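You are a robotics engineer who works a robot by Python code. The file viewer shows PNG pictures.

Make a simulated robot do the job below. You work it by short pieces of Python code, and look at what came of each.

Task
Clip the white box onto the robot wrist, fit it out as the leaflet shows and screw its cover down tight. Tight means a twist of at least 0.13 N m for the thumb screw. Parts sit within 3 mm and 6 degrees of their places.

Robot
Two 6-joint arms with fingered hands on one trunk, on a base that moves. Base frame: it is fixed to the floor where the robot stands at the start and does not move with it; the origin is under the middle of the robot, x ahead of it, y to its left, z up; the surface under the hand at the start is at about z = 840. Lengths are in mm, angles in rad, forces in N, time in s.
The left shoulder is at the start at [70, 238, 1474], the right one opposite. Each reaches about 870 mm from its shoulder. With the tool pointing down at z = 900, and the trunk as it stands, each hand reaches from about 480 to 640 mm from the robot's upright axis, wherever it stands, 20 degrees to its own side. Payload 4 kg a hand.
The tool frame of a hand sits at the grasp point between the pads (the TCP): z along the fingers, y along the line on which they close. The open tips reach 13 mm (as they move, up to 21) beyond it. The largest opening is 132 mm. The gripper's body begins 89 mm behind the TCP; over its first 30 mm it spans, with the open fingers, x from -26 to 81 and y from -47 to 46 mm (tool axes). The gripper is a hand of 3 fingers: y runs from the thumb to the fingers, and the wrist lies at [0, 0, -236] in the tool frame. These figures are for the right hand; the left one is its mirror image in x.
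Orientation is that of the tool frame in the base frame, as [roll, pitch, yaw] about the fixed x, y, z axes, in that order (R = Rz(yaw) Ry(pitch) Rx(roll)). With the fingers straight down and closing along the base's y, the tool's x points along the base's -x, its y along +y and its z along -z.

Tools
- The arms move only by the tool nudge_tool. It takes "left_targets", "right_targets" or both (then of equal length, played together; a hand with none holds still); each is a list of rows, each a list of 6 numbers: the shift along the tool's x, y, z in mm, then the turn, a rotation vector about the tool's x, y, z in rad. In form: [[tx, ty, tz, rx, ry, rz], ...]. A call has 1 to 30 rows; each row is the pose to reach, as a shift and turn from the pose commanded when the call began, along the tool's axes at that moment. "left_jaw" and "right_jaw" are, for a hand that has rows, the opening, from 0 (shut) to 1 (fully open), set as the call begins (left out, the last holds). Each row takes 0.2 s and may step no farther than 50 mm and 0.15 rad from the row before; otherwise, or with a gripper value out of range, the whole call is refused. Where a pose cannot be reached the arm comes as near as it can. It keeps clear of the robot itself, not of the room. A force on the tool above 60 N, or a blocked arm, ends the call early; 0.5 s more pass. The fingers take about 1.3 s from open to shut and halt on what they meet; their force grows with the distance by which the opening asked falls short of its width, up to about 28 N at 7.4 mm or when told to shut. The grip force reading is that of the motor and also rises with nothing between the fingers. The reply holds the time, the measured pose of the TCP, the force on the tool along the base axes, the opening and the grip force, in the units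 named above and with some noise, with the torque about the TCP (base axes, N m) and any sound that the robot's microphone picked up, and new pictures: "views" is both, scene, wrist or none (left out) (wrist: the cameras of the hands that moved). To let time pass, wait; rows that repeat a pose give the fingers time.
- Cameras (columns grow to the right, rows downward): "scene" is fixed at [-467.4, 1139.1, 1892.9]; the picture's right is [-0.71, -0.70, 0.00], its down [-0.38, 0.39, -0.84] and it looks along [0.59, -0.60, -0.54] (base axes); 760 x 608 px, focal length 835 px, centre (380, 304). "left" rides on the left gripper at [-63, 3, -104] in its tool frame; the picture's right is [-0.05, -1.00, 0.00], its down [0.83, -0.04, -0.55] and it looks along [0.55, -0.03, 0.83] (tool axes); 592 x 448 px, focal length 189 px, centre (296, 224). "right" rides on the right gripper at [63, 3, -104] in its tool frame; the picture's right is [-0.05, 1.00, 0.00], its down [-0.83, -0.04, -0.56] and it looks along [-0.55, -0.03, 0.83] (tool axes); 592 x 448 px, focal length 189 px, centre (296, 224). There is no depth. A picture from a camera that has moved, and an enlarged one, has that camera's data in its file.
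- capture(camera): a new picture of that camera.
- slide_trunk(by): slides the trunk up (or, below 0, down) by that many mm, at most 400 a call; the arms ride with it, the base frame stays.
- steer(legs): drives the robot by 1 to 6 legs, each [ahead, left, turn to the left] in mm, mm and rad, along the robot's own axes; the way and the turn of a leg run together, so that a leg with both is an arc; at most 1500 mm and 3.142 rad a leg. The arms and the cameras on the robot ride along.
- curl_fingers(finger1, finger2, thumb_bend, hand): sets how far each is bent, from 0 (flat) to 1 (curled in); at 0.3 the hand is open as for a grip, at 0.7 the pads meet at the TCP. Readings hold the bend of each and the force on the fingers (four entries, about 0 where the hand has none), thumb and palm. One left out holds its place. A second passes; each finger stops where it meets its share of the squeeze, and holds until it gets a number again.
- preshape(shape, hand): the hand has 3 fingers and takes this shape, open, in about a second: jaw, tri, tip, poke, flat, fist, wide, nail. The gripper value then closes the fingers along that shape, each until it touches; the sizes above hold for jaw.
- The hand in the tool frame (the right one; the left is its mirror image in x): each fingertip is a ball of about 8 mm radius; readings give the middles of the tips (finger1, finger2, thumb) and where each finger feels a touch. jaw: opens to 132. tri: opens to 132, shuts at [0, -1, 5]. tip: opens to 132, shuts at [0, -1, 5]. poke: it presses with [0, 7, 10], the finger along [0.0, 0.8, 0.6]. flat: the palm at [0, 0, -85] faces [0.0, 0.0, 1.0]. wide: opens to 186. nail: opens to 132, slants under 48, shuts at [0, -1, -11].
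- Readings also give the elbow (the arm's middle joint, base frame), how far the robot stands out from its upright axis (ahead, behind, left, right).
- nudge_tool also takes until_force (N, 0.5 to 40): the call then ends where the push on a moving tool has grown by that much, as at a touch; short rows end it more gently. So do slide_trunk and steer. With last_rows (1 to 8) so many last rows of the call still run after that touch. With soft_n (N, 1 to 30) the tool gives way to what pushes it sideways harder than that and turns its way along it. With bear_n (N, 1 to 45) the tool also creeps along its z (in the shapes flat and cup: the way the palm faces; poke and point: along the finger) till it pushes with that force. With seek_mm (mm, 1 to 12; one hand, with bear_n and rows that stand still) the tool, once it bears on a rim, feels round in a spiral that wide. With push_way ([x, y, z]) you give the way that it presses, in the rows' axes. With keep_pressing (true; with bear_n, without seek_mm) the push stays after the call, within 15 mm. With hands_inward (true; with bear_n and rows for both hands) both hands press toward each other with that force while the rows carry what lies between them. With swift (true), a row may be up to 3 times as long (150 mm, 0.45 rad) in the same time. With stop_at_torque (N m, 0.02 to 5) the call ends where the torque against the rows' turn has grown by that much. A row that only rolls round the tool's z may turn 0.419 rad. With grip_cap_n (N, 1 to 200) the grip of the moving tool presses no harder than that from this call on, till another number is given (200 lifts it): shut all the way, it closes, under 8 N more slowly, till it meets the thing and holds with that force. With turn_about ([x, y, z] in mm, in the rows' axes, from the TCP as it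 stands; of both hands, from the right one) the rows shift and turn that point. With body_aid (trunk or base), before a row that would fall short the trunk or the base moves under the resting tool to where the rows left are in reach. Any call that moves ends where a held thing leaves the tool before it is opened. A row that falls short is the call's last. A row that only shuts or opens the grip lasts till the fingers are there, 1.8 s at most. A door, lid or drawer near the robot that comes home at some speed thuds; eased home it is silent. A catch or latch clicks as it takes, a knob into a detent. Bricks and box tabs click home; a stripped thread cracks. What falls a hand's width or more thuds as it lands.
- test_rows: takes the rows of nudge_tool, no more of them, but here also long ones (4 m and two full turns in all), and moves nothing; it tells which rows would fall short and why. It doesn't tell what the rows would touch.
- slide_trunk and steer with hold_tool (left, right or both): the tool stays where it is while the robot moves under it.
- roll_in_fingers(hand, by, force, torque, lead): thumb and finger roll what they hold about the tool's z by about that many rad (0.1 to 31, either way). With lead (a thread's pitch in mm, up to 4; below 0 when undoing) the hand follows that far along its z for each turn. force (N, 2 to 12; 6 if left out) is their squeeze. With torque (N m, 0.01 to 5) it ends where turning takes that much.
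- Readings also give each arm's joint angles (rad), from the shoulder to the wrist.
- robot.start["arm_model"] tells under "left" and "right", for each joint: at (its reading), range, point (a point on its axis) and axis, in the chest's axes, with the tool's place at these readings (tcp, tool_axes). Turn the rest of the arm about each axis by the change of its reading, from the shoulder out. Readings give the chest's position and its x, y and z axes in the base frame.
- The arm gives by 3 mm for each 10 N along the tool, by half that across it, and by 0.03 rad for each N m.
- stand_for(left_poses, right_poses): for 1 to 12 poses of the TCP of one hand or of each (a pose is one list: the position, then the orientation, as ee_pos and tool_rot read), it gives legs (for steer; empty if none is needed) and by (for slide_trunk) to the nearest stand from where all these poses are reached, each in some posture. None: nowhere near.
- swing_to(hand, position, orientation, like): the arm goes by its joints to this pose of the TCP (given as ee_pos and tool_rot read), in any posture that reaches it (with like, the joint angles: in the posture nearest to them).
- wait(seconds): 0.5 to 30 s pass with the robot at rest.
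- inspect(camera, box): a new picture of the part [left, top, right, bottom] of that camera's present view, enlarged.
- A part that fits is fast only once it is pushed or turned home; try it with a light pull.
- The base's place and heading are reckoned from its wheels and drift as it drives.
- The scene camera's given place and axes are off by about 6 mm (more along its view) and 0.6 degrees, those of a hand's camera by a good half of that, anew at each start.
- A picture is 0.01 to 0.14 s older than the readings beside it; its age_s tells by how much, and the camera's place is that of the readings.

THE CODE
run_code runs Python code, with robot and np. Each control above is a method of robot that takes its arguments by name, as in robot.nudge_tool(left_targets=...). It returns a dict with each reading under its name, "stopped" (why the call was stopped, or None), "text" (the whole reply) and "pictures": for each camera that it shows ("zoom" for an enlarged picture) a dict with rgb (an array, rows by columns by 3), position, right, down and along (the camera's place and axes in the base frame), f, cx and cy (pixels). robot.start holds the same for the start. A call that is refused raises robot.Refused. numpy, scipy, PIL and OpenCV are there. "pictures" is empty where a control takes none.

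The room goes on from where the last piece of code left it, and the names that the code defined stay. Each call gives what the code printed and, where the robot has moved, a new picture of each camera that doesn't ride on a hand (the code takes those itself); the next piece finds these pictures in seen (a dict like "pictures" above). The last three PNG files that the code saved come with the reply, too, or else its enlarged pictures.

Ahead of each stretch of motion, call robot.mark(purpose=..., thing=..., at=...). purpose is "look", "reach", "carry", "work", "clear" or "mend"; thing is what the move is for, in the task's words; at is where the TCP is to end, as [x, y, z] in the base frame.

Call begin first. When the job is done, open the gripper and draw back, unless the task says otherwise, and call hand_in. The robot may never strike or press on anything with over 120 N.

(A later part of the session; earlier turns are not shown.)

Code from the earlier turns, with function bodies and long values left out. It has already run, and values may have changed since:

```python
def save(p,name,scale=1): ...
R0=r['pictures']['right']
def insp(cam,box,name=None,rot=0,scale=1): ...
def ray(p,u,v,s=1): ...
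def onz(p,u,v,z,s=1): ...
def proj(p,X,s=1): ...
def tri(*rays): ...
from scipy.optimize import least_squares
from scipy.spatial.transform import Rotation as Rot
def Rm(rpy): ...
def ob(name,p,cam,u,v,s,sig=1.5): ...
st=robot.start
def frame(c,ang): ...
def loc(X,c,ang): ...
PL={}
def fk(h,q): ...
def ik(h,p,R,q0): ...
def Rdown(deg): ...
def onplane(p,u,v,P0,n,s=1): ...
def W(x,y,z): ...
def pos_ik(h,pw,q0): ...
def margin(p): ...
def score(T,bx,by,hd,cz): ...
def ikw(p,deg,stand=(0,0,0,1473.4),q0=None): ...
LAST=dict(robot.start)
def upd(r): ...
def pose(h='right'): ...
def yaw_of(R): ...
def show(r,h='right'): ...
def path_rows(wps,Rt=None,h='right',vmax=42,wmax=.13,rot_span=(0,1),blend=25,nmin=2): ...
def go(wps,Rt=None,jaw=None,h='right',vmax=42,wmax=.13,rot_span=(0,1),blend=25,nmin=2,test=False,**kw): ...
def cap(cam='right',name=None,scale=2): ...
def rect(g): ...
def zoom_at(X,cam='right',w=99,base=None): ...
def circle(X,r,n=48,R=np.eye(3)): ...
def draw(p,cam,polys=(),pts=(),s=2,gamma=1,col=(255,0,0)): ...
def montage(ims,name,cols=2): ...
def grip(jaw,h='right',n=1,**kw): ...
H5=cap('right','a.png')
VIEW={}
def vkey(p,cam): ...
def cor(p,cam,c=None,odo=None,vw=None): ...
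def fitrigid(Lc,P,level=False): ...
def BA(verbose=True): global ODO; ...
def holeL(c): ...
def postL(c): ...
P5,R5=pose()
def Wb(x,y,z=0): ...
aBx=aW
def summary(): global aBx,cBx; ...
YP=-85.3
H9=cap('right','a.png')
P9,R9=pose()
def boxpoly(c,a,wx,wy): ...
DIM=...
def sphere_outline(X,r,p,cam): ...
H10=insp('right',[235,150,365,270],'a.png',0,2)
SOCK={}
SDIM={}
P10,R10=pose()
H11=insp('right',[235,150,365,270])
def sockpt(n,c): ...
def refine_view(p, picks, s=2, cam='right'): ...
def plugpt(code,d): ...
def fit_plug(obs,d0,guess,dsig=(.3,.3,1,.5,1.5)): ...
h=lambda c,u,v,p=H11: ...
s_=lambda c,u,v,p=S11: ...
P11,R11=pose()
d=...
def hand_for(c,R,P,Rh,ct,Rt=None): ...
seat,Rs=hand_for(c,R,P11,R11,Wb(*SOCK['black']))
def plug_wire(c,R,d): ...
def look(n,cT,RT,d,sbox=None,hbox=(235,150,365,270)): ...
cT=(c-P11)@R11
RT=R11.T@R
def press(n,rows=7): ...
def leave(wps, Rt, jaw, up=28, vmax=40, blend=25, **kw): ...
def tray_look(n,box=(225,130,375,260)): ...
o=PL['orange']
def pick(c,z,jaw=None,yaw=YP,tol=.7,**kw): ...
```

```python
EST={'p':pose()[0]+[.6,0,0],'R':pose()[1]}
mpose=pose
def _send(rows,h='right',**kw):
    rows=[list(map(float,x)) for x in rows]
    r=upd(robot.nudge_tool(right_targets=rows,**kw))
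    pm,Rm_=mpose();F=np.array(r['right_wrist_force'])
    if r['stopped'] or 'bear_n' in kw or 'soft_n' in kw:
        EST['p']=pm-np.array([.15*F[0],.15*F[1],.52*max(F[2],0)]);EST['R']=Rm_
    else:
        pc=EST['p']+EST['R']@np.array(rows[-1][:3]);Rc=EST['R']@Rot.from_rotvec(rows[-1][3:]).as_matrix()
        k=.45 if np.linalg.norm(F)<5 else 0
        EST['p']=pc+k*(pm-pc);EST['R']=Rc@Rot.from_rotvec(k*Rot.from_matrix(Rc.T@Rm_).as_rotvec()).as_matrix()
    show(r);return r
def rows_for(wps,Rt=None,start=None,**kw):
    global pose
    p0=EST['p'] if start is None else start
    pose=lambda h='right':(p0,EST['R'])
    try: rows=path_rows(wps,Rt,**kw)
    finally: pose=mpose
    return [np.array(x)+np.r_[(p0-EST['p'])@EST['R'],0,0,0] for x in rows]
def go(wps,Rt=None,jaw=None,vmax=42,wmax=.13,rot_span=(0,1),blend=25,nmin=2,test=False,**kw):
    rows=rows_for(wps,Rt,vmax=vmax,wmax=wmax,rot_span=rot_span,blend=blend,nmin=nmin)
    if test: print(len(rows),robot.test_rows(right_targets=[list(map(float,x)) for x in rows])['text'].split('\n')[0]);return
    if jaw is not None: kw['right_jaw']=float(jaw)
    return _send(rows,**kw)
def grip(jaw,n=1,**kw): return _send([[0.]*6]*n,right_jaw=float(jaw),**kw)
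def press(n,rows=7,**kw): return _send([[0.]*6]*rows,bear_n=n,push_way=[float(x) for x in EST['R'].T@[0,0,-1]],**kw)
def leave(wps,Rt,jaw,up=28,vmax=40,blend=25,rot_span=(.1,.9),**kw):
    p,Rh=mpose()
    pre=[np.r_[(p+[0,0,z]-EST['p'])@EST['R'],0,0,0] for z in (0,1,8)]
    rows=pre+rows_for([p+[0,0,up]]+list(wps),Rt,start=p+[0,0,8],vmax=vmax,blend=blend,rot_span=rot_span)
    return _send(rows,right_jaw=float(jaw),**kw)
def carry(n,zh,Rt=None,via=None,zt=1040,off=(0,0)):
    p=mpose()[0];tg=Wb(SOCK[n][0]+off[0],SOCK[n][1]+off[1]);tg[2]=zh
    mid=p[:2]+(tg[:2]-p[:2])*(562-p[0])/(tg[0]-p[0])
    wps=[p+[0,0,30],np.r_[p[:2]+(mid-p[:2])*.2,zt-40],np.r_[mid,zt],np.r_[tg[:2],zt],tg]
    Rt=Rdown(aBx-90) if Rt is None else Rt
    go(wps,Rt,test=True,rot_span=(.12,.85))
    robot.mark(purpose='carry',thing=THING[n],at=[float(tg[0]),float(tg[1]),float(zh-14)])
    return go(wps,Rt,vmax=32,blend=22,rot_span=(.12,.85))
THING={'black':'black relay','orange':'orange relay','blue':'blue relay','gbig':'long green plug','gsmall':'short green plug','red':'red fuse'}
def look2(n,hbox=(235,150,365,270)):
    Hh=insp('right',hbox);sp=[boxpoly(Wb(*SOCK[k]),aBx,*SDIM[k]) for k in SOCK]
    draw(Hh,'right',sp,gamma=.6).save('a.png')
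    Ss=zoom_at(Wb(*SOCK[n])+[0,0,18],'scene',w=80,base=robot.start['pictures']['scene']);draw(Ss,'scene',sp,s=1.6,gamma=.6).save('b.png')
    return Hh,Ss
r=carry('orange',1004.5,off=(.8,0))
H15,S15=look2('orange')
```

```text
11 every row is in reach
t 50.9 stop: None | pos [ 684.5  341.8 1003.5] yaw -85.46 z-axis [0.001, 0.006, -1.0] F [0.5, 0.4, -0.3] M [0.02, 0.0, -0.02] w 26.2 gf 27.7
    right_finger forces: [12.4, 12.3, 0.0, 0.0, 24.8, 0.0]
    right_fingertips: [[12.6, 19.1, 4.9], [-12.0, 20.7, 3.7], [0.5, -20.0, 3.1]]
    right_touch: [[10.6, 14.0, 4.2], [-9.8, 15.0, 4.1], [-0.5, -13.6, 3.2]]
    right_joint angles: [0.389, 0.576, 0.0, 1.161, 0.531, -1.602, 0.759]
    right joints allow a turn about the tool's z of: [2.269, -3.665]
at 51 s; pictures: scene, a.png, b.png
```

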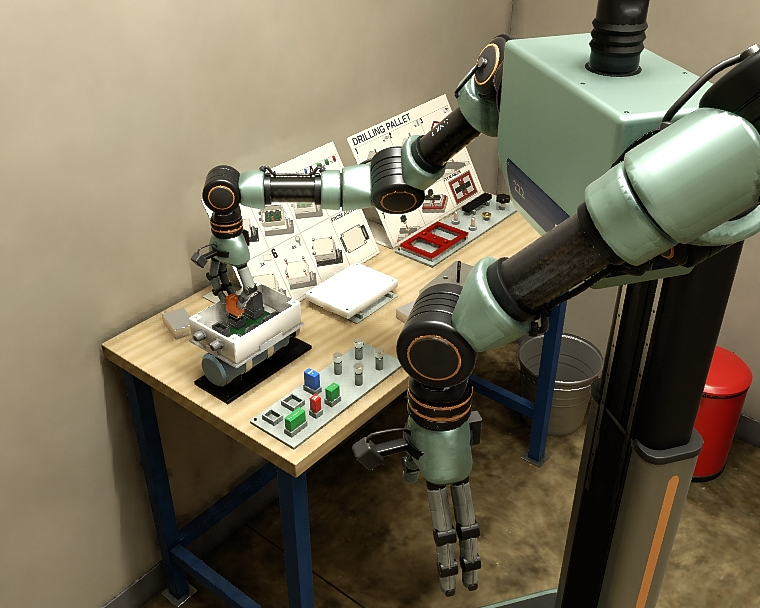

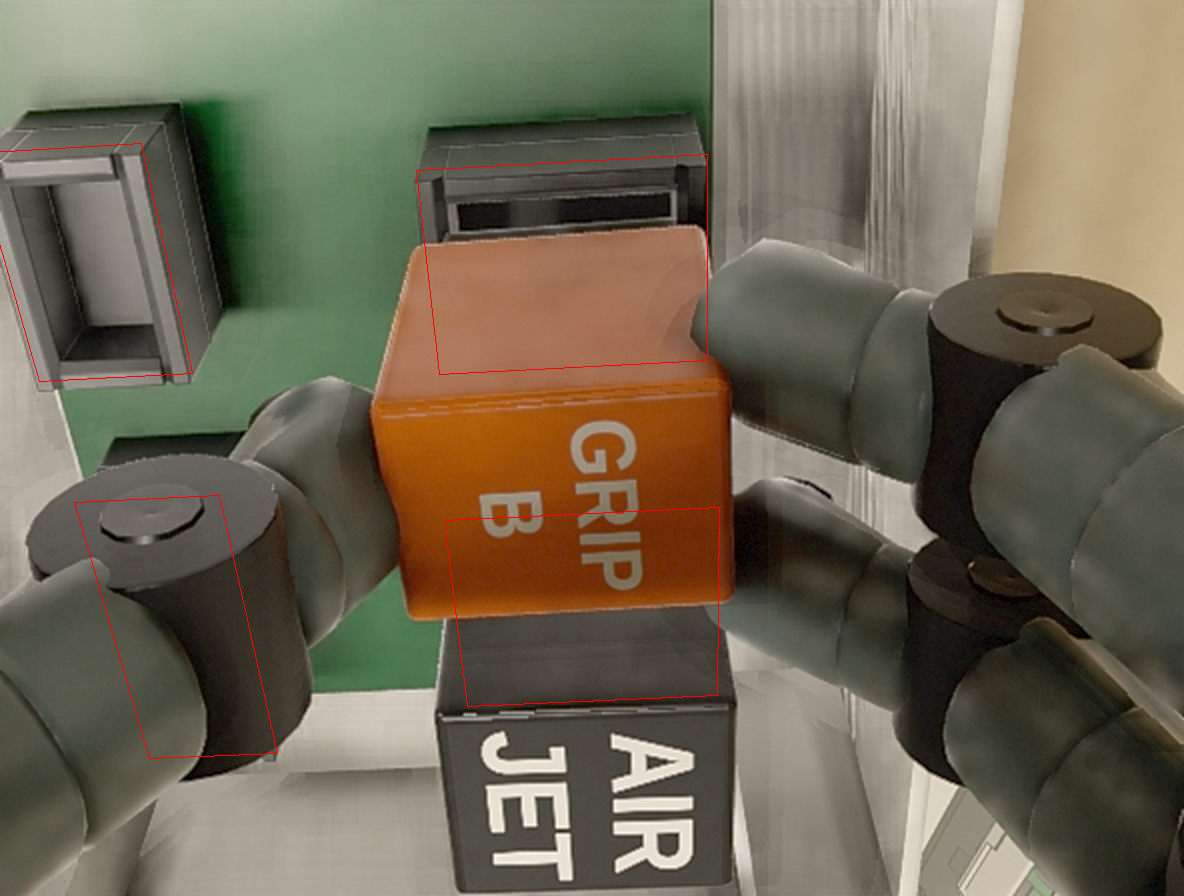

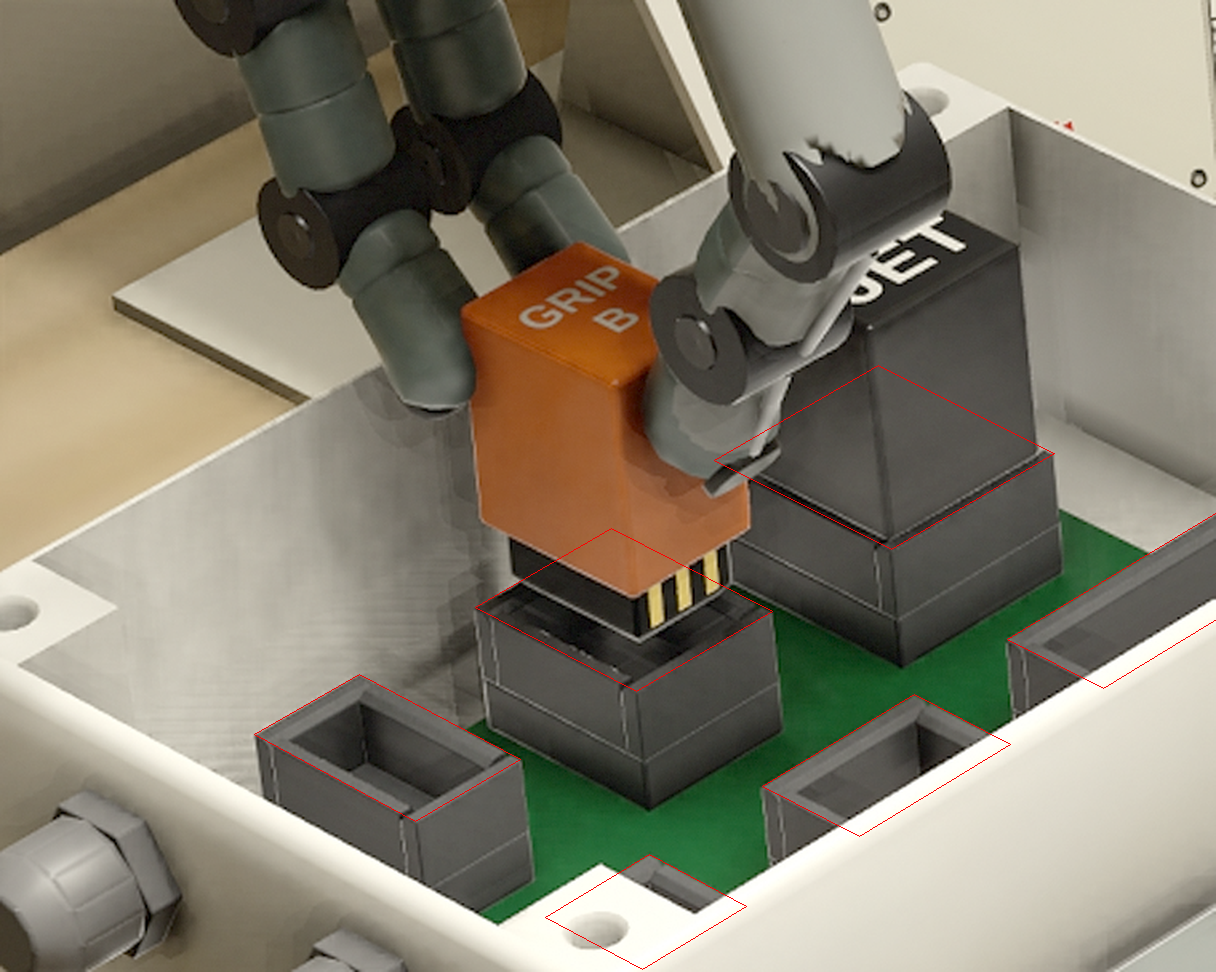

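```python
def measure(n,Hh,Ss,vp,hp,sp,d0):
    refine_view(Hh,[(sockpt(a,b),u,v) for a,b,u,v in vp])
    P,Rh=mpose()
    c,R,d=fit_plug([(k,Hh,'right',u,v,2) for k,u,v in hp]+[(k,Ss,'scene',u,v,1.6) for k,u,v in sp],d0,P+[0,0,-(d0[2]-2)])
    print('shoulder vs socket',loc(c,Wb(*SOCK[n]),aBx),'foot',loc(c-R[:,2]*d[4],Wb(*SOCK[n]),aBx),'top in tool',(c+R[:,2]*d[2]-P)@Rh)
    seat,Rs=hand_for(c,R,P,Rh,Wb(*SOCK[n]));print('seat',seat,'shift',seat-P,'vs EST',seat-EST['p'])
    return seat,Rs
seat,Rs=measure('orange',H15,S15,[('orange','nl',417,179),('orange','fl',706,164),('gsmall','fl',143,154),('gsmall','fr',189,382),('gsmall','nr',36,390)],
 [('t_nl',370,402),('t_fl',731,378),('t_fr',735,602),('t_nr',406,621),('b_nl',411,247),('b_fl',703,225)],
 [('t_fl',461,312),('t_nl',615,385),('t_fr',580,240),('b_fl',481,522),('b_nl',635,598),('b_nr',750,528),('f_fl',512,574),('f_nl',641,640),('f_nr',730,585)],(28.7,21.5,33,2.2,9))
```

```text
view [-0.02 -0.6   0.01] [ 0.13  0.08 -0.04] res [-1.67  0.61  0.61  0.09 -2.8  -0.83  2.42  0.01  1.79 -0.43]
dims [28.65 21.46 32.97  2.47  8.88] tilt deg [ 0.33 -0.89  1.52] maxres px 3.9741791173551064
shoulder vs socket [-0.19 -0.3  13.58] foot [-0.05 -0.24  4.69] top in tool [ 0.94 -0.73 -1.83]
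seat [685.1  342.31 989.92] shift [  0.6    0.51 -13.58] vs EST [  0.25  -0.3  -14.13]
at 51 s; pictures: none, as the robot has not moved
```

```python
def insert(n,seat,Rs,force=20):
    p=mpose()[0]
    s2=seat+.5*(EST['p']-p)*[1,1,0]
    go([s2+[0,0,10.5],s2+[0,0,-1]],Rs,vmax=3,blend=1,rot_span=(0,.3),until_force=6)
    dz=mpose()[0][2]-seat[2];print('over seat',dz,loc(mpose()[0],seat,aBx))
    if dz<6.8:
        robot.mark(purpose='work',thing=THING[n],at=[float(x) for x in seat])
        r=press(force,6);print('over seat',mpose()[0][2]-seat[2])
insert('orange',seat,Rs)
H16,S16=look2('orange')
```

```text
t 52.9 stop: stopped in row 7 (right hand): the force on the tool changed by as much as was asked; the commanded pose now lies on the row's line, as far along as the tool got | pos [684.2 343.3 994.8] yaw -86.72 z-axis [-0.02, 0.005, -1.0] F [-0.2, 0.7, -0.5] M [-0.01, 0.05, -0.01] w 26.6 gf 28.3
    right_finger forces: [13.1, 13.4, 0.1, 0.0, 25.9, 0.0]
    right_fingertips: [[12.6, 19.1, 4.9], [-12.0, 20.7, 3.7], [0.5, -20.0, 3.1]]
    right_touch: [[10.8, 13.5, 5.3], [-10.7, 15.7, 3.8], [0.6, -13.9, 2.9]]
    right_joint angles: [0.414, 0.564, 0.0, 1.101, 0.529, -1.588, 0.756]
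    right joints allow a turn about the tool's z of: [2.094, -3.665]
    stopped in row 7 (right hand): the force on the tool changed by as much as was asked; the commanded pose now lies on the row's line, as far along as the tool got
over seat 4.876674419964502 [-0.82  1.06  4.88]
t 54.4 stop: None | pos [685.5 343.  990.3] yaw -86.60 z-axis [-0.011, 0.005, -1.0] F [-2.0, -2.8, 17.5] M [-0.02, -0.06, -0.01] w 26.6 gf 27.6
    right_mean force: [0.15, -1.26, 11.38]
    right_finger forces: [14.2, 14.3, 0.0, 0.1, 29.8, 0.0]
    right_fingertips: [[12.6, 19.1, 4.9], [-12.0, 20.7, 3.7], [0.5, -20.0, 3.1]]
    right_touch: [[10.7, 14.0, 5.2], [-10.1, 14.9, 4.8], [-0.3, -14.9, 2.5]]
    right_joint angles: [0.424, 0.553, 0.0, 1.063, 0.513, -1.557, 0.74]
    right joints allow a turn about the tool's z of: [2.269, -3.665]
    heard: snap
over seat 0.3766744199645018
at 54 s; pictures: scene, a.png, b.png
```

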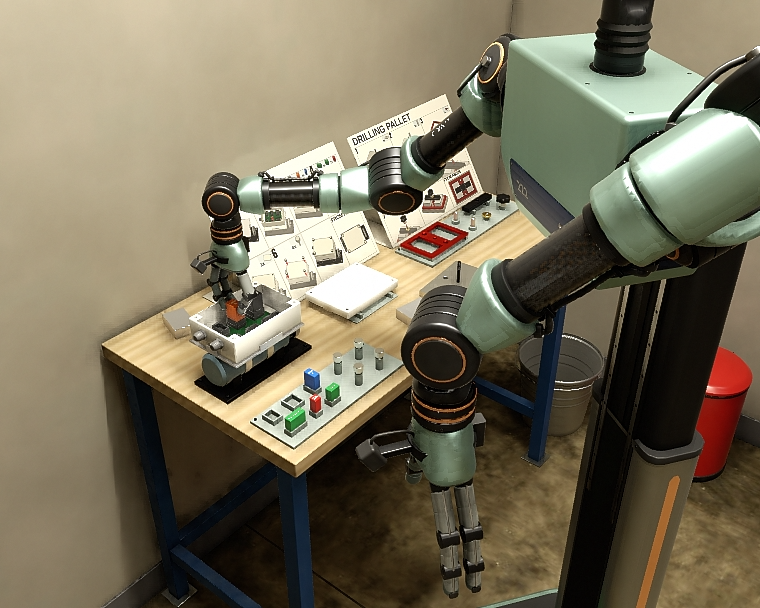

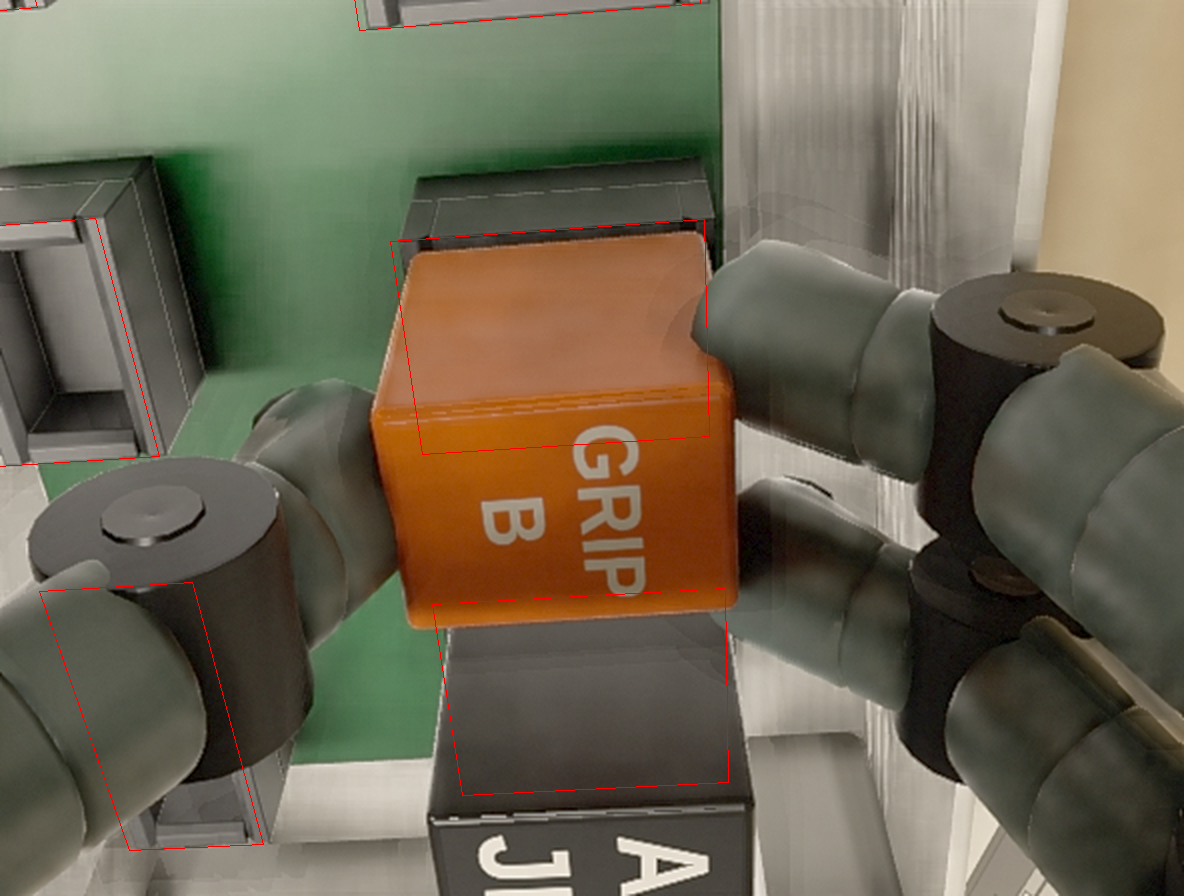

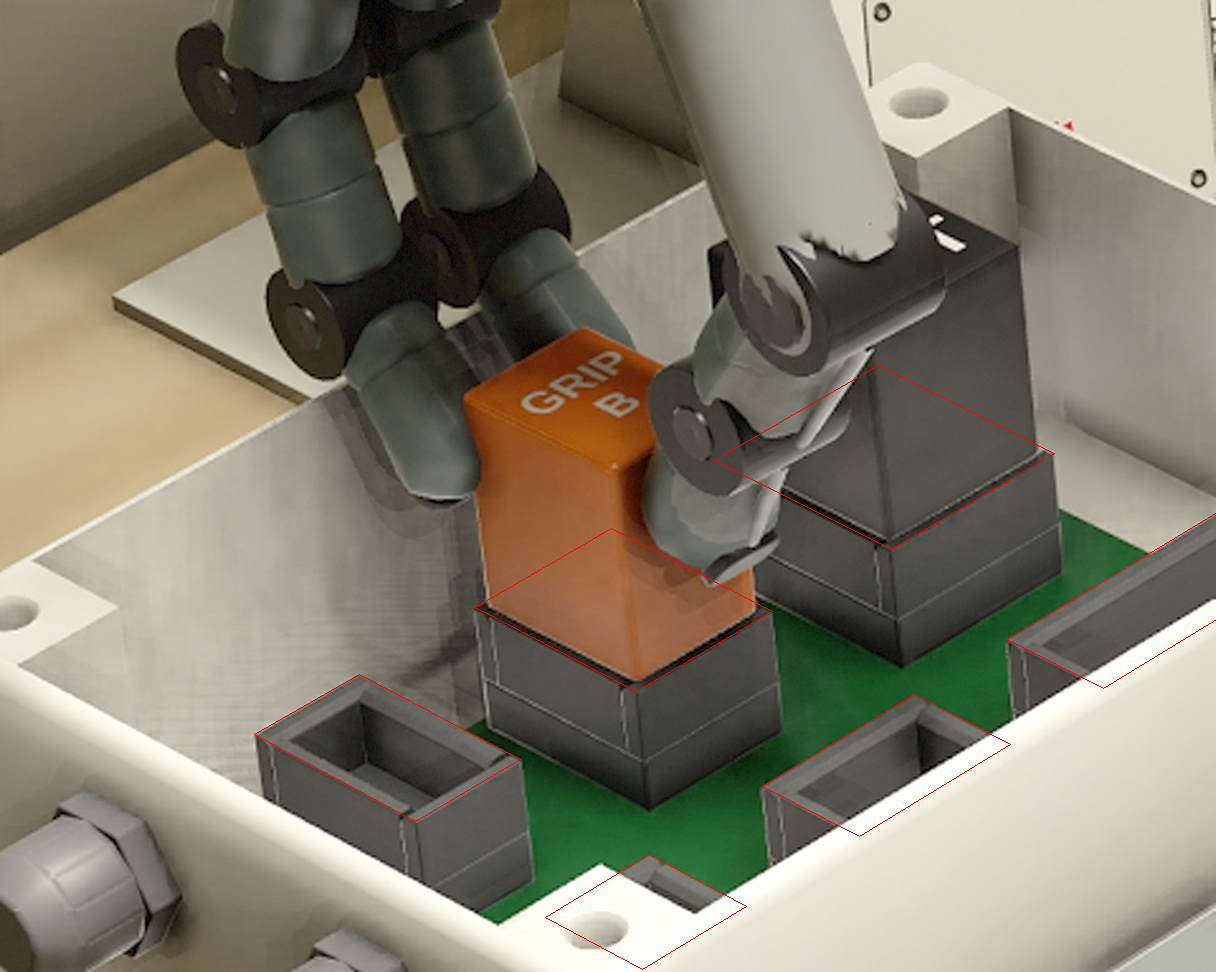

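```python
o=PL['blue']
robot.mark(purpose='reach',thing='blue relay',at=[float(o[0]),float(o[1]),890])
r=leave([[665,340,1022],[548,311,1018],np.r_[o[:2]+[1.5,.5],960],np.r_[o[:2]+[1.5,.5],912]],Rdown(YP),37/132)
H17=tray_look('blue')
```

```text
t 57.3 stop: None | pos [507.8 304.7 911.7] yaw -85.69 z-axis [-0.003, -0.003, -1.0] F [-0.2, 0.0, 0.9] M [-0.01, 0.0, 0.0] w 36.4 gf 0.1
    right_finger forces: [0.1, 0.1, 0.0, 0.0, 0.0, 0.1]
    right_fingertips: [[11.4, 25.3, 5.1], [-12.1, 26.4, 5.2], [0.4, -27.0, 4.3]]
    right_joint angles: [-0.086, 0.372, 0.0, 1.609, 0.374, -1.525, 0.995]
    right joints allow a turn about the tool's z of: [1.92, -3.84]
at 57 s; pictures: scene, a.png
```

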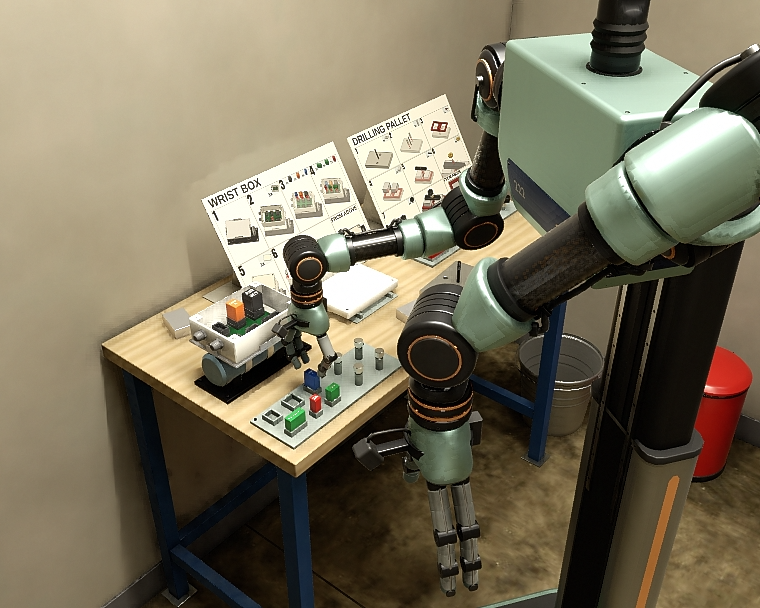

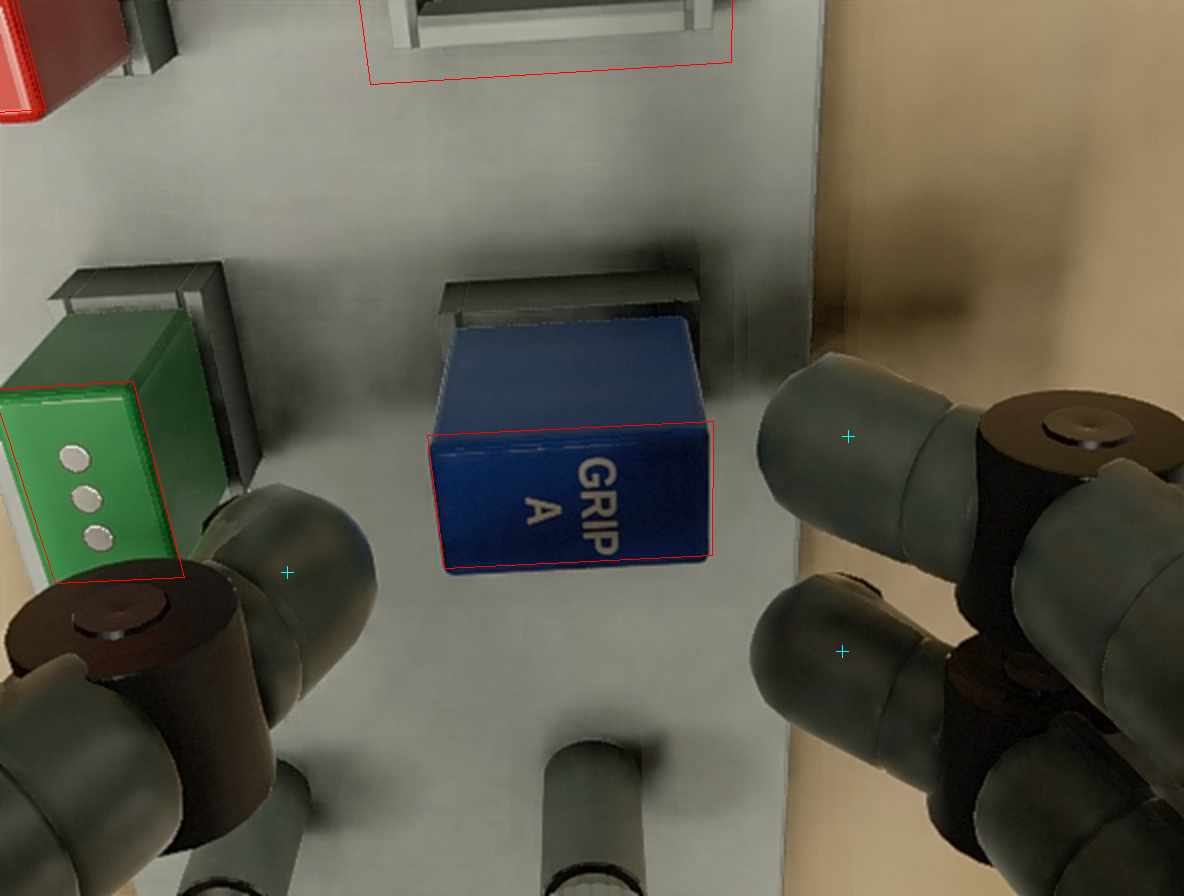

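```python
def pick(c,z,jaw=None,yaw=YP,tol=(.8,2.2),Rt=None,**kw):
    t=np.r_[c[:2],z];p=mpose()[0];Rt=Rdown(yaw) if Rt is None else Rt
    go([np.r_[c[:2],z+.55*(p[2]-z)],t],Rt,jaw=jaw,vmax=9,blend=6)
    p,Rh=mpose();e=(t-p)@Rh;print('left to go (tool)',e)
    if abs(e[0])>tol[0] or abs(e[1])>tol[1]:
        _send([np.r_[.7*e[:2],0,0,0,0]]*2)
    return grip(0,**kw)
r=pick([507.9,303.1],890.0)
H18=insp('right',[235,150,365,270],'a.png',0,2)
```

```text
t 58.5 stop: None | pos [506.6 303.7 889.6] yaw -85.69 z-axis [-0.003, -0.003, -1.0] F [0.2, -0.6, 0.1] M [-0.04, 0.01, 0.0] w 36.4 gf 0.0
    right_finger forces: [0.0, 0.0, 0.0, 0.1, 0.0, 0.0]
    right_fingertips: [[11.4, 25.3, 5.1], [-12.1, 26.4, 5.2], [0.4, -27.0, 4.3]]
    right_joint angles: [-0.08, 0.347, 0.0, 1.539, 0.349, -1.463, 0.969]
    right joints allow a turn about the tool's z of: [1.92, -3.84]
left to go (tool) [-0.7   1.25 -0.4 ]
t 59.6 stop: None | pos [506.5 303.4 889.2] yaw -85.69 z-axis [-0.003, -0.003, -1.0] F [-0.5, 0.1, 1.3] M [0.01, -0.03, -0.03] w 23.2 gf 19.2
    right_mean force: [0.33, -0.11, 0.01]
    right_finger forces: [8.8, 2.3, 0.0, 0.0, 10.6, 0.1]
    right_fingertips: [[12.2, 21.7, 5.8], [-12.0, 16.1, 4.4], [-0.5, -18.5, 3.3]]
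    right_touch: [[10.9, 16.9, 5.0], [-4.2, 17.1, 3.2], [0.0, -11.3, 3.9]]
    right_joint angles: [-0.08, 0.347, 0.0, 1.538, 0.351, -1.463, 0.97]
    right joints allow a turn about the tool's z of: [1.92, -3.84]
at 60 s; pictures: scene, a.png
```

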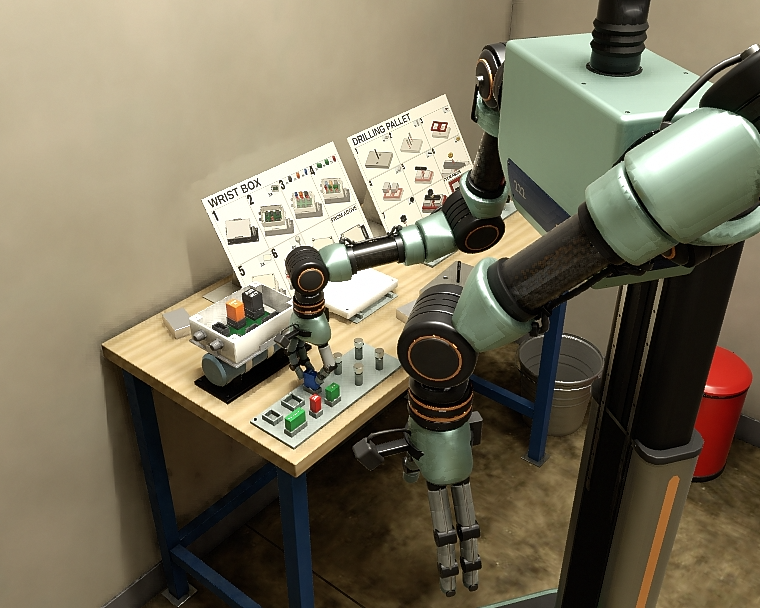

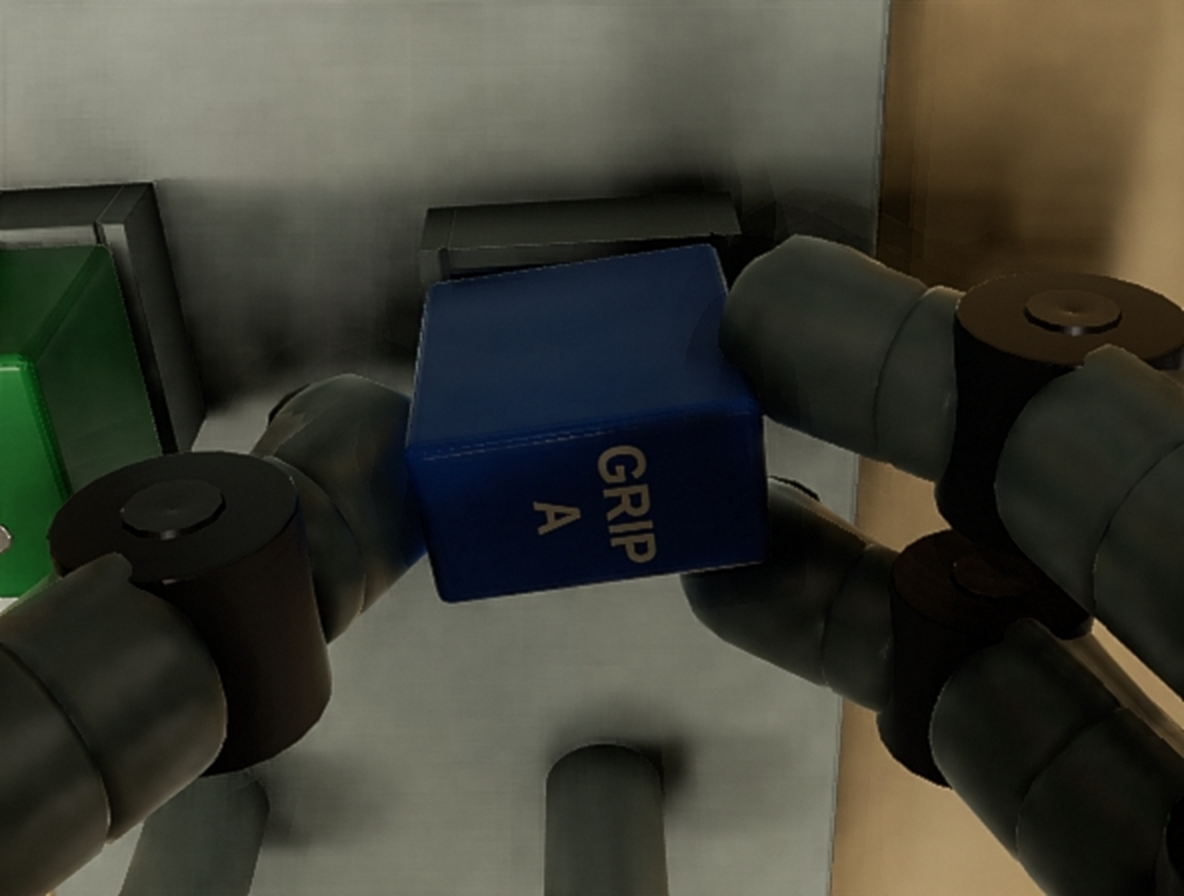

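```python
robot.mark(purpose='mend',thing='blue relay',at=[507.5,303.5,890])
r=grip(34/132)
H19=insp('right',[235,150,365,270]);P,Rh=mpose();tips=[P+Rh@np.array(t) for t in LAST['right_fingertips']]
draw(H19,'right',[],gamma=.6).save('a.png')
S19=zoom_at(PL['blue'],'scene',w=80,base=robot.start['pictures']['scene']);draw(S19,'scene',[boxpoly(PL['blue'],4.7,*DIM['blue'])],s=1.6,gamma=.7).save('b.png')
```

```text
t 60.9 stop: None | pos [507.  303.6 889.9] yaw -85.18 z-axis [-0.003, -0.004, -1.0] F [0.5, -0.4, 0.3] M [0.01, -0.03, 0.01] w 33.5 gf 0.1
    right_mean force: [-0.19, -0.29, 0.15]
    right_finger forces: [0.0, 0.0, 0.0, 0.0, 0.0, 0.0]
    right_fingertips: [[11.4, 25.8, 3.9], [-12.2, 23.4, 4.0], [-0.2, -25.0, 3.1]]
    right_joint angles: [-0.079, 0.349, 0.0, 1.538, 0.351, -1.464, 0.962]
    right joints allow a turn about the tool's z of: [1.92, -3.84]
at 61 s; pictures: scene, a.png, b.png
```

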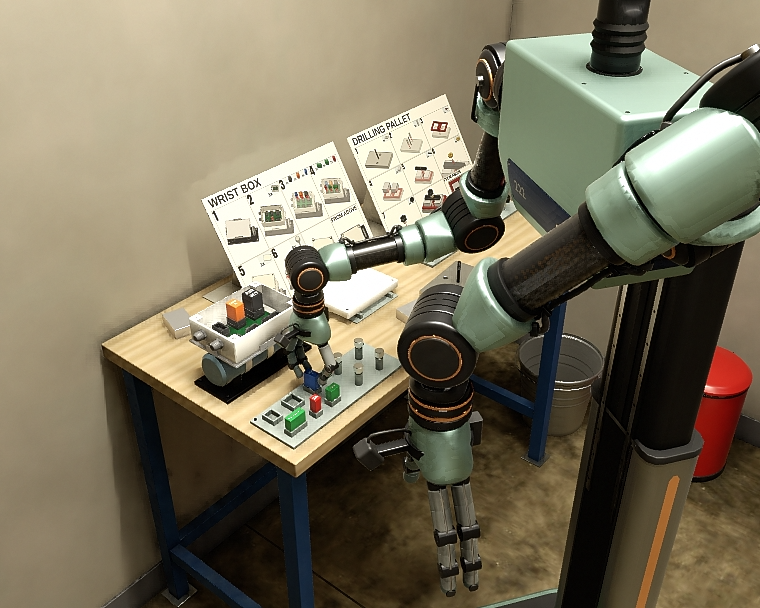

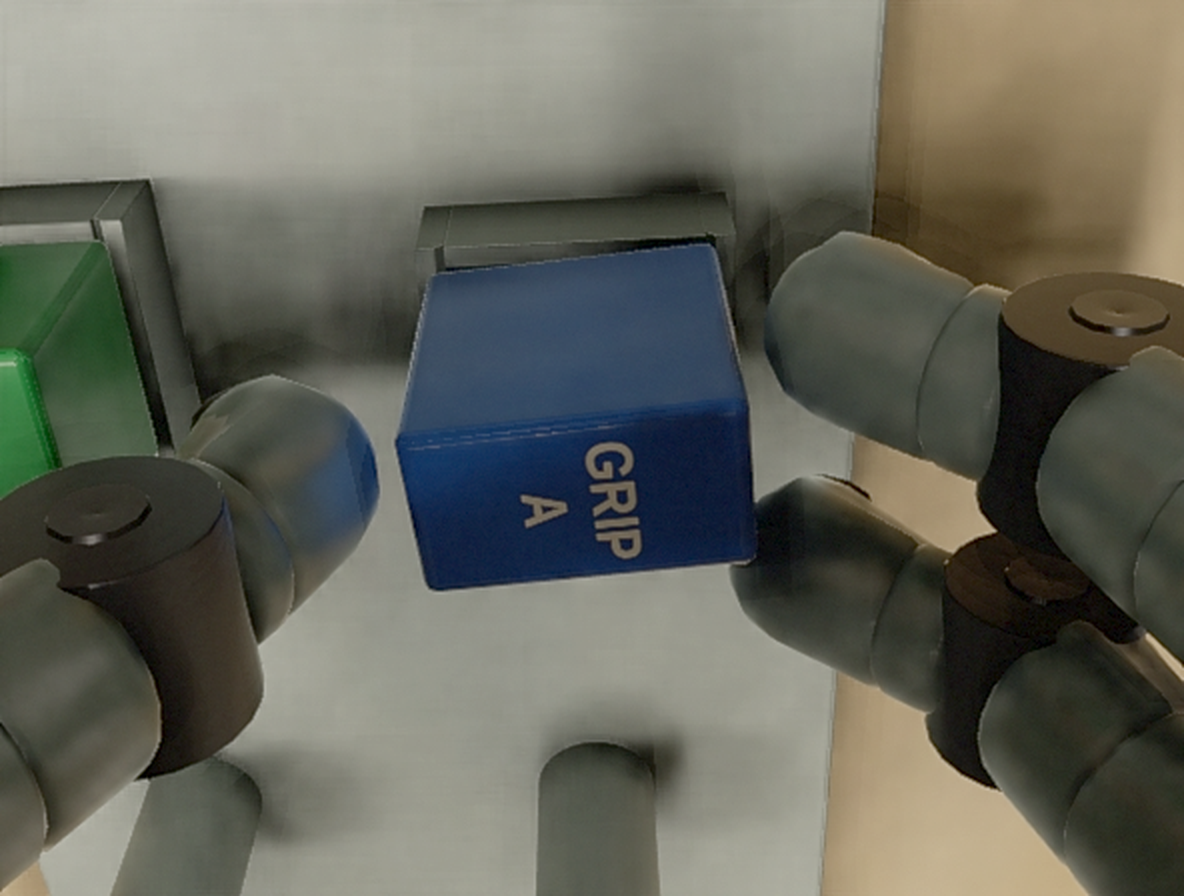

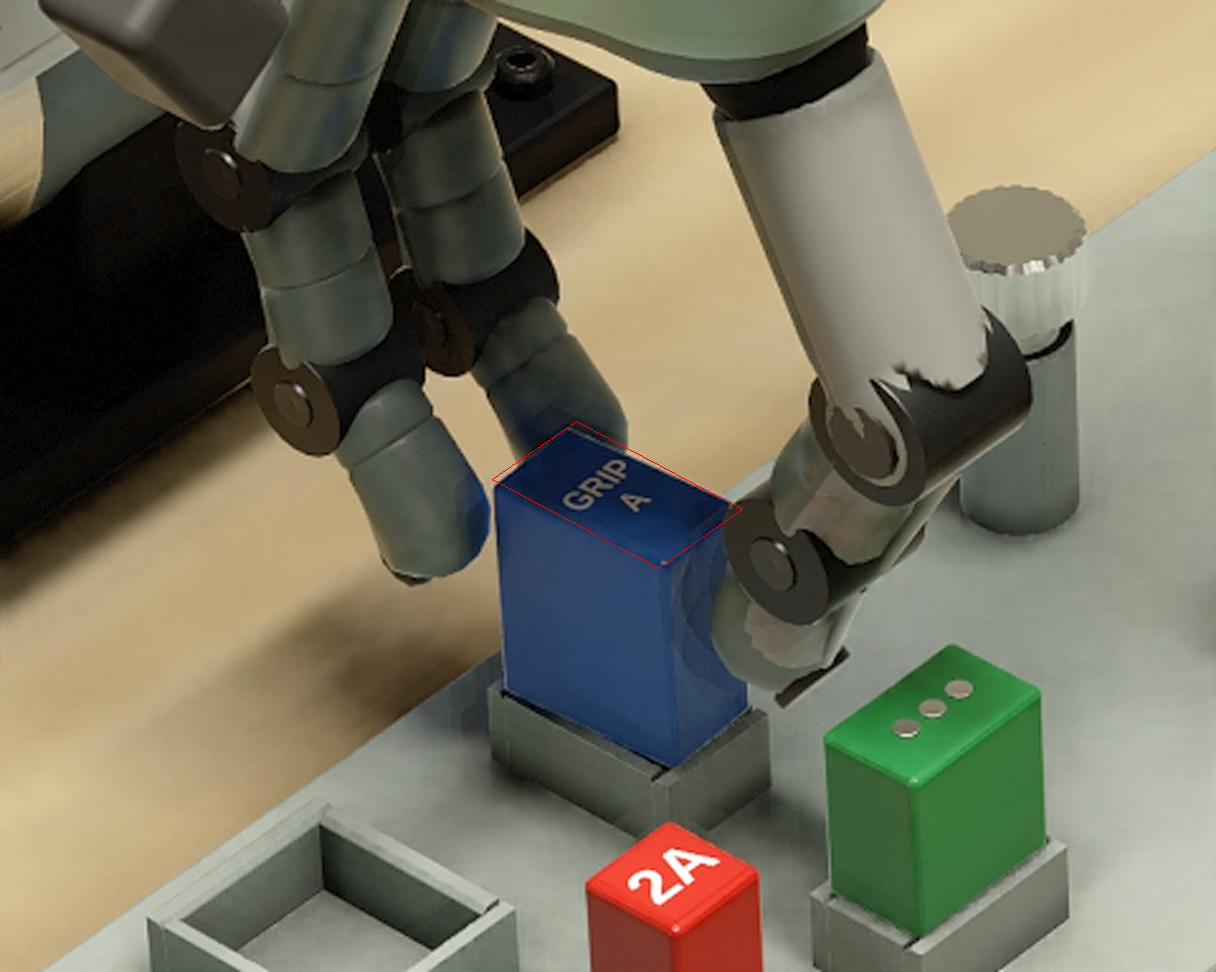

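```python
q=cor(H19,'right')
Q=np.array([onz(q,*uv,PL['blue'][2]-.4,2) for uv in [(396,438),(749,398),(756,563),(428,591)]]);QT=(Q-P)@Rh;print(QT,QT.mean(0),(QT[1]+QT[2])/2,(QT[0]+QT[3])/2)
def fit_ball(p,pts,z,r=None,s=2):
    q=cor(p,'right');rs=[ray(q,u,v,s) for u,v in pts]
    def f(x):
        X=P+Rh@np.array([x[0],x[1],z]);return [np.linalg.norm(np.cross(X-o,d))-(r or x[2]) for o,d in rs]+[(x[2]-8)*.05]
    X=(onz(q,*np.mean(pts,0),P[2]-z,s)-P)@Rh
    return least_squares(f,[X[0],X[1]+np.sign(X[1])*5,8]).x
print(fit_ball(H19,[(790,258),(772,290),(765,325),(775,368),(805,402)],4.7))
print(fit_ball(H19,[(758,505),(738,545),(731,578),(742,610),(775,640)],4.7))
print(fit_ball(H19,[(320,390),(355,420),(378,470),(372,515),(352,552)],3.5))
print(fit_ball(H19,[(790,258),(772,290),(765,325),(775,368),(805,402)],4.7,8),fit_ball(H19,[(758,505),(738,545),(731,578),(742,610),(775,640)],4.7,8))
```

```text
[[  6.33 -11.97  -1.97]
 [  8.53  16.27  -2.08]
 [ -7.39  17.21  -2.02]
 [ -8.93 -11.02  -1.91]] [-0.36  2.62 -1.99] [ 0.57 16.74 -2.05] [ -1.3  -11.49  -1.94]
[11.35 26.23  7.92]
[-12.88  23.65   7.71]
[ -0.61 -24.04   9.  ]
[11.36 26.32  8.  ] [-12.85  23.99   8.  ]
at 61 s; pictures: none, as the robot has not moved
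```

```python
r=_send([[.2,1.2,0,0,0,-.04],[.35,1.8,0,0,0,-.066]])
H20=insp('right',[235,150,365,270]);draw(H20,'right',[],gamma=.6).save('a.png')
```

```text
t 61.7 stop: None | pos [508.5 301.9 890. ] yaw -81.74 z-axis [-0.004, -0.007, -1.0] F [0.5, -0.5, -0.3] M [0.03, -0.02, 0.01] w 33.5 gf 0.1
    right_finger forces: [0.0, 0.1, 0.1, 0.1, 0.0, 0.1]
    right_fingertips: [[11.4, 25.8, 3.9], [-11.7, 24.8, 3.9], [0.3, -25.3, 3.7]]
    right_joint angles: [-0.072, 0.347, 0.0, 1.527, 0.349, -1.463, 0.897]
    right joints allow a turn about the tool's z of: [2.094, -3.84]
at 62 s; pictures: scene, a.png
```

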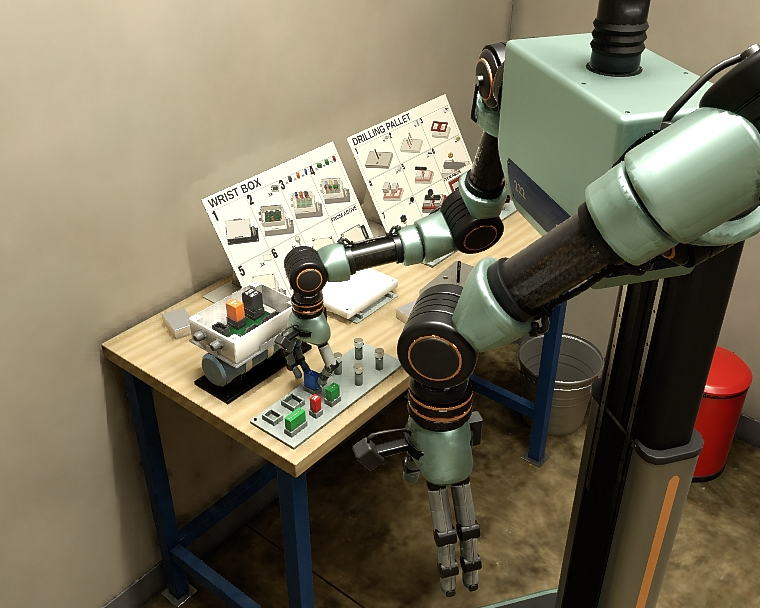

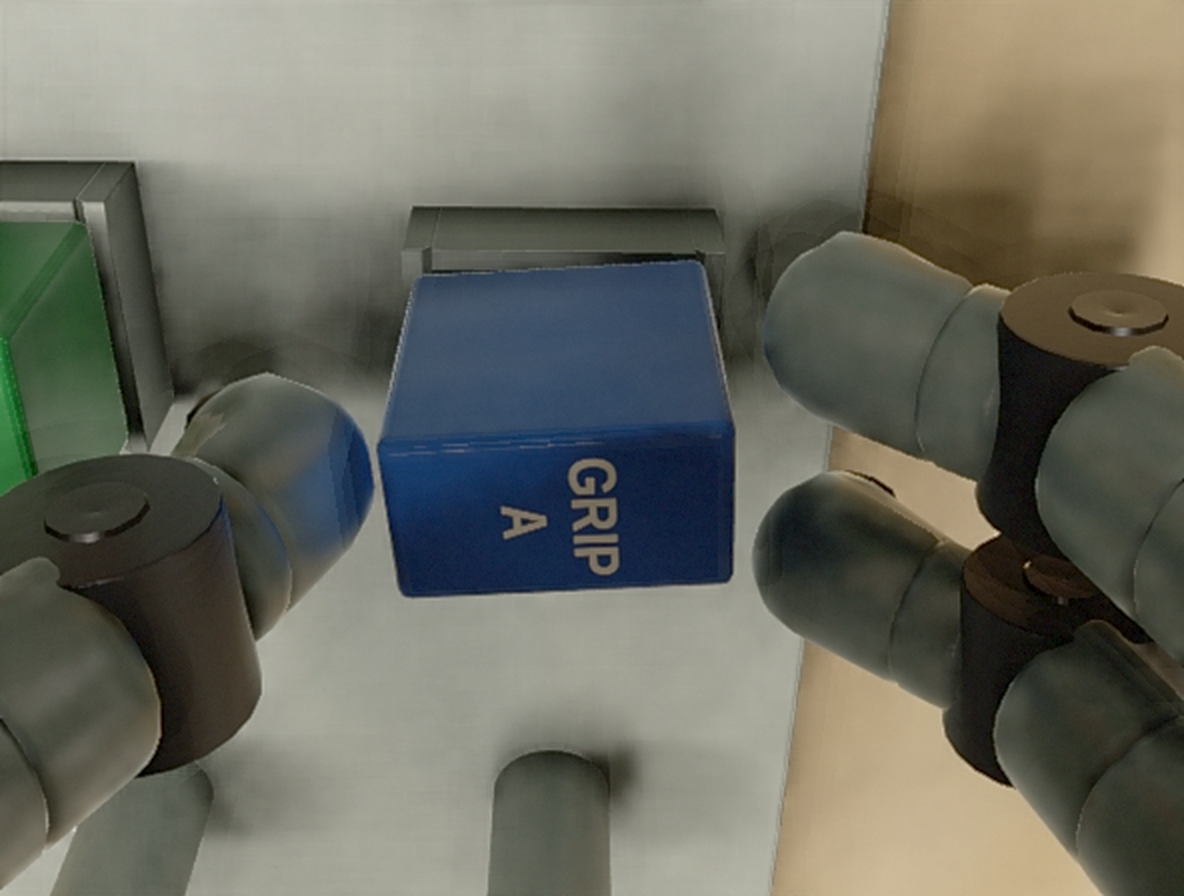

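```python
def top_in_tool(p,uvs,z):
    P,Rh=mpose();q=cor(p,'right');QT=(np.array([onz(q,*uv,z-.4,2) for uv in uvs])-P)@Rh+[.7,0,0]
    print('centre',QT.mean(0),'finger end',(QT[1]+QT[2])/2,'thumb end',(QT[0]+QT[3])/2);return QT
QT=top_in_tool(H20,[(379,440),(735,420),(733,581),(402,599)],PL['blue'][2])
e=(QT[1]+QT[2])[0]/2
if abs(e)<.7:
    r=grip(22/132)
    H21=insp('right',[235,150,365,270]);draw(H21,'right',[],gamma=.6).save('a.png')
```

```text
centre [ 1.74 -1.55 -1.88] finger end [ 1.98 12.65 -1.95] thumb end [  1.5  -15.75  -1.82]
at 62 s; pictures: none, as the robot has not moved
```

```python
def camB(p):
    B=np.stack([p['right'],p['down'],p['along']],1);U,_,Vt=np.linalg.svd(B);return U@Vt
r_=robot.capture(camera='right');print(r_.keys())
for pp,(Pp,Rp) in ((R0,(np.array(st['right_ee_pos']),Rm(st['right_tool_rot']))),(H5,(P5,R5)),(H9,(P9,R9)),(H11,(P11,R11)),(H10,(P10,R10)),(H20,mpose())):
    print((pp['position']-Pp)@Rp,np.round((Rp.T@camB(pp)).T,4).tolist())
```

```text
dict_keys(['stopped', 'text', 'taken', 'pictures'])
[  63.12    3.64 -104.58] [[-0.0522, 0.9986, -0.0003], [-0.8302, -0.0436, -0.5557], [-0.555, -0.0287, 0.8314]]
[  65.02    4.14 -102.16] [[-0.0537, 0.9986, 0.0015], [-0.831, -0.0438, -0.5545], [-0.5537, -0.031, 0.8322]]
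[  63.82    4.8  -103.49] [[-0.0516, 0.9987, -0.0007], [-0.832, -0.0433, -0.553], [-0.5523, -0.028, 0.8331]]
[  63.88    4.03 -103.67] [[-0.0509, 0.9987, -0.0019], [-0.8315, -0.0434, -0.5538], [-0.5531, -0.0266, 0.8327]]
[  65.37    2.94 -103.47] [[-0.0537, 0.9986, -0.0026], [-0.831, -0.0461, -0.5543], [-0.5537, -0.0276, 0.8323]]
[  64.46    2.31 -102.1 ] [[-0.0513, 0.9987, -0.0001], [-0.8305, -0.0427, -0.5554], [-0.5546, -0.0284, 0.8316]]
at 62 s; pictures: none, as the robot has not moved
```

```python
MB=np.array([[-0.0522,0.9986,-0.0006],[-0.831,-0.0437,-0.5545],[-0.5539,-0.0285,0.8321]]).T
U_,_,V_=np.linalg.svd(MB);MB=U_@V_;MP=np.array([63.2,3.3,-104.2])
def pose_of(p,true=False):
    if true and vkey(p,'right') in VIEW:
        w=VIEW[vkey(p,'right')];B=camB(p);pos=p['position']+B@w[:3];B=B@Rot.from_rotvec(w[3:]).as_matrix()
    else: B=camB(p);pos=p['position']
    Rh=B@MB.T;return pos-Rh@MP,Rh
def toolcam(p):
    q=dict(p);q['position']=MP.copy();q['right'],q['down'],q['along']=MB.T;q.pop('ep0',None)
    return cor(q,'right',vw=np.zeros(6))
def fit_ball(p,pts,z,r=None,s=2):
    q=toolcam(p);rs=[ray(q,u,v,s) for u,v in pts]
    def f(x): return [np.linalg.norm(np.cross(np.array([x[0],x[1],z])-o,d))-(r or x[2]) for o,d in rs]+[(x[2]-8)*.05]
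    X=onz(q,*np.mean(pts,0),z,s)
    return least_squares(f,[X[0],X[1]+np.sign(X[1])*5,8]).x
print(fit_ball(H19,[(790,258),(772,290),(765,325),(775,368),(805,402)],4.7),fit_ball(H19,[(758,505),(738,545),(731,578),(742,610),(775,640)],4.7),fit_ball(H19,[(320,390),(355,420),(378,470),(372,515),(352,552)],3.5))
def top_in_tool(p,uvs,z):
    P,Rh=pose_of(p);q=toolcam(p);QT=np.array([onz(q,*uv,P[2]-z+.4,2) for uv in uvs])
    print('pose',P,'centre',QT.mean(0),'finger end',(QT[1]+QT[2])/2,'thumb end',(QT[0]+QT[3])/2);return QT
top_in_tool(H19,[(396,438),(749,398),(756,563),(428,591)],PL['blue'][2])
QT=top_in_tool(H20,[(379,440),(735,420),(733,581),(402,599)],PL['blue'][2])
for i in range(4): print(pose_of(cap())[0])
```

```text
[11.69 24.97  8.02] [-12.8   22.35   7.8 ] [ -0.41 -25.9    9.1 ]
pose [508.6  302.78 888.64] centre [ 0.58  1.11 -3.24] finger end [ 1.48 15.22 -3.24] thumb end [ -0.32 -13.01  -3.24]
pose [507.35 302.9  887.96] centre [-0.12 -0.55 -3.93] finger end [ 0.06 13.65 -3.93] thumb end [ -0.31 -14.75  -3.93]
[507.35 302.9  887.96]
[507.35 302.9  887.96]
[507.35 302.9  887.96]
[507.35 302.9  887.96]
at 62 s; pictures: none, as the robot has not moved
```

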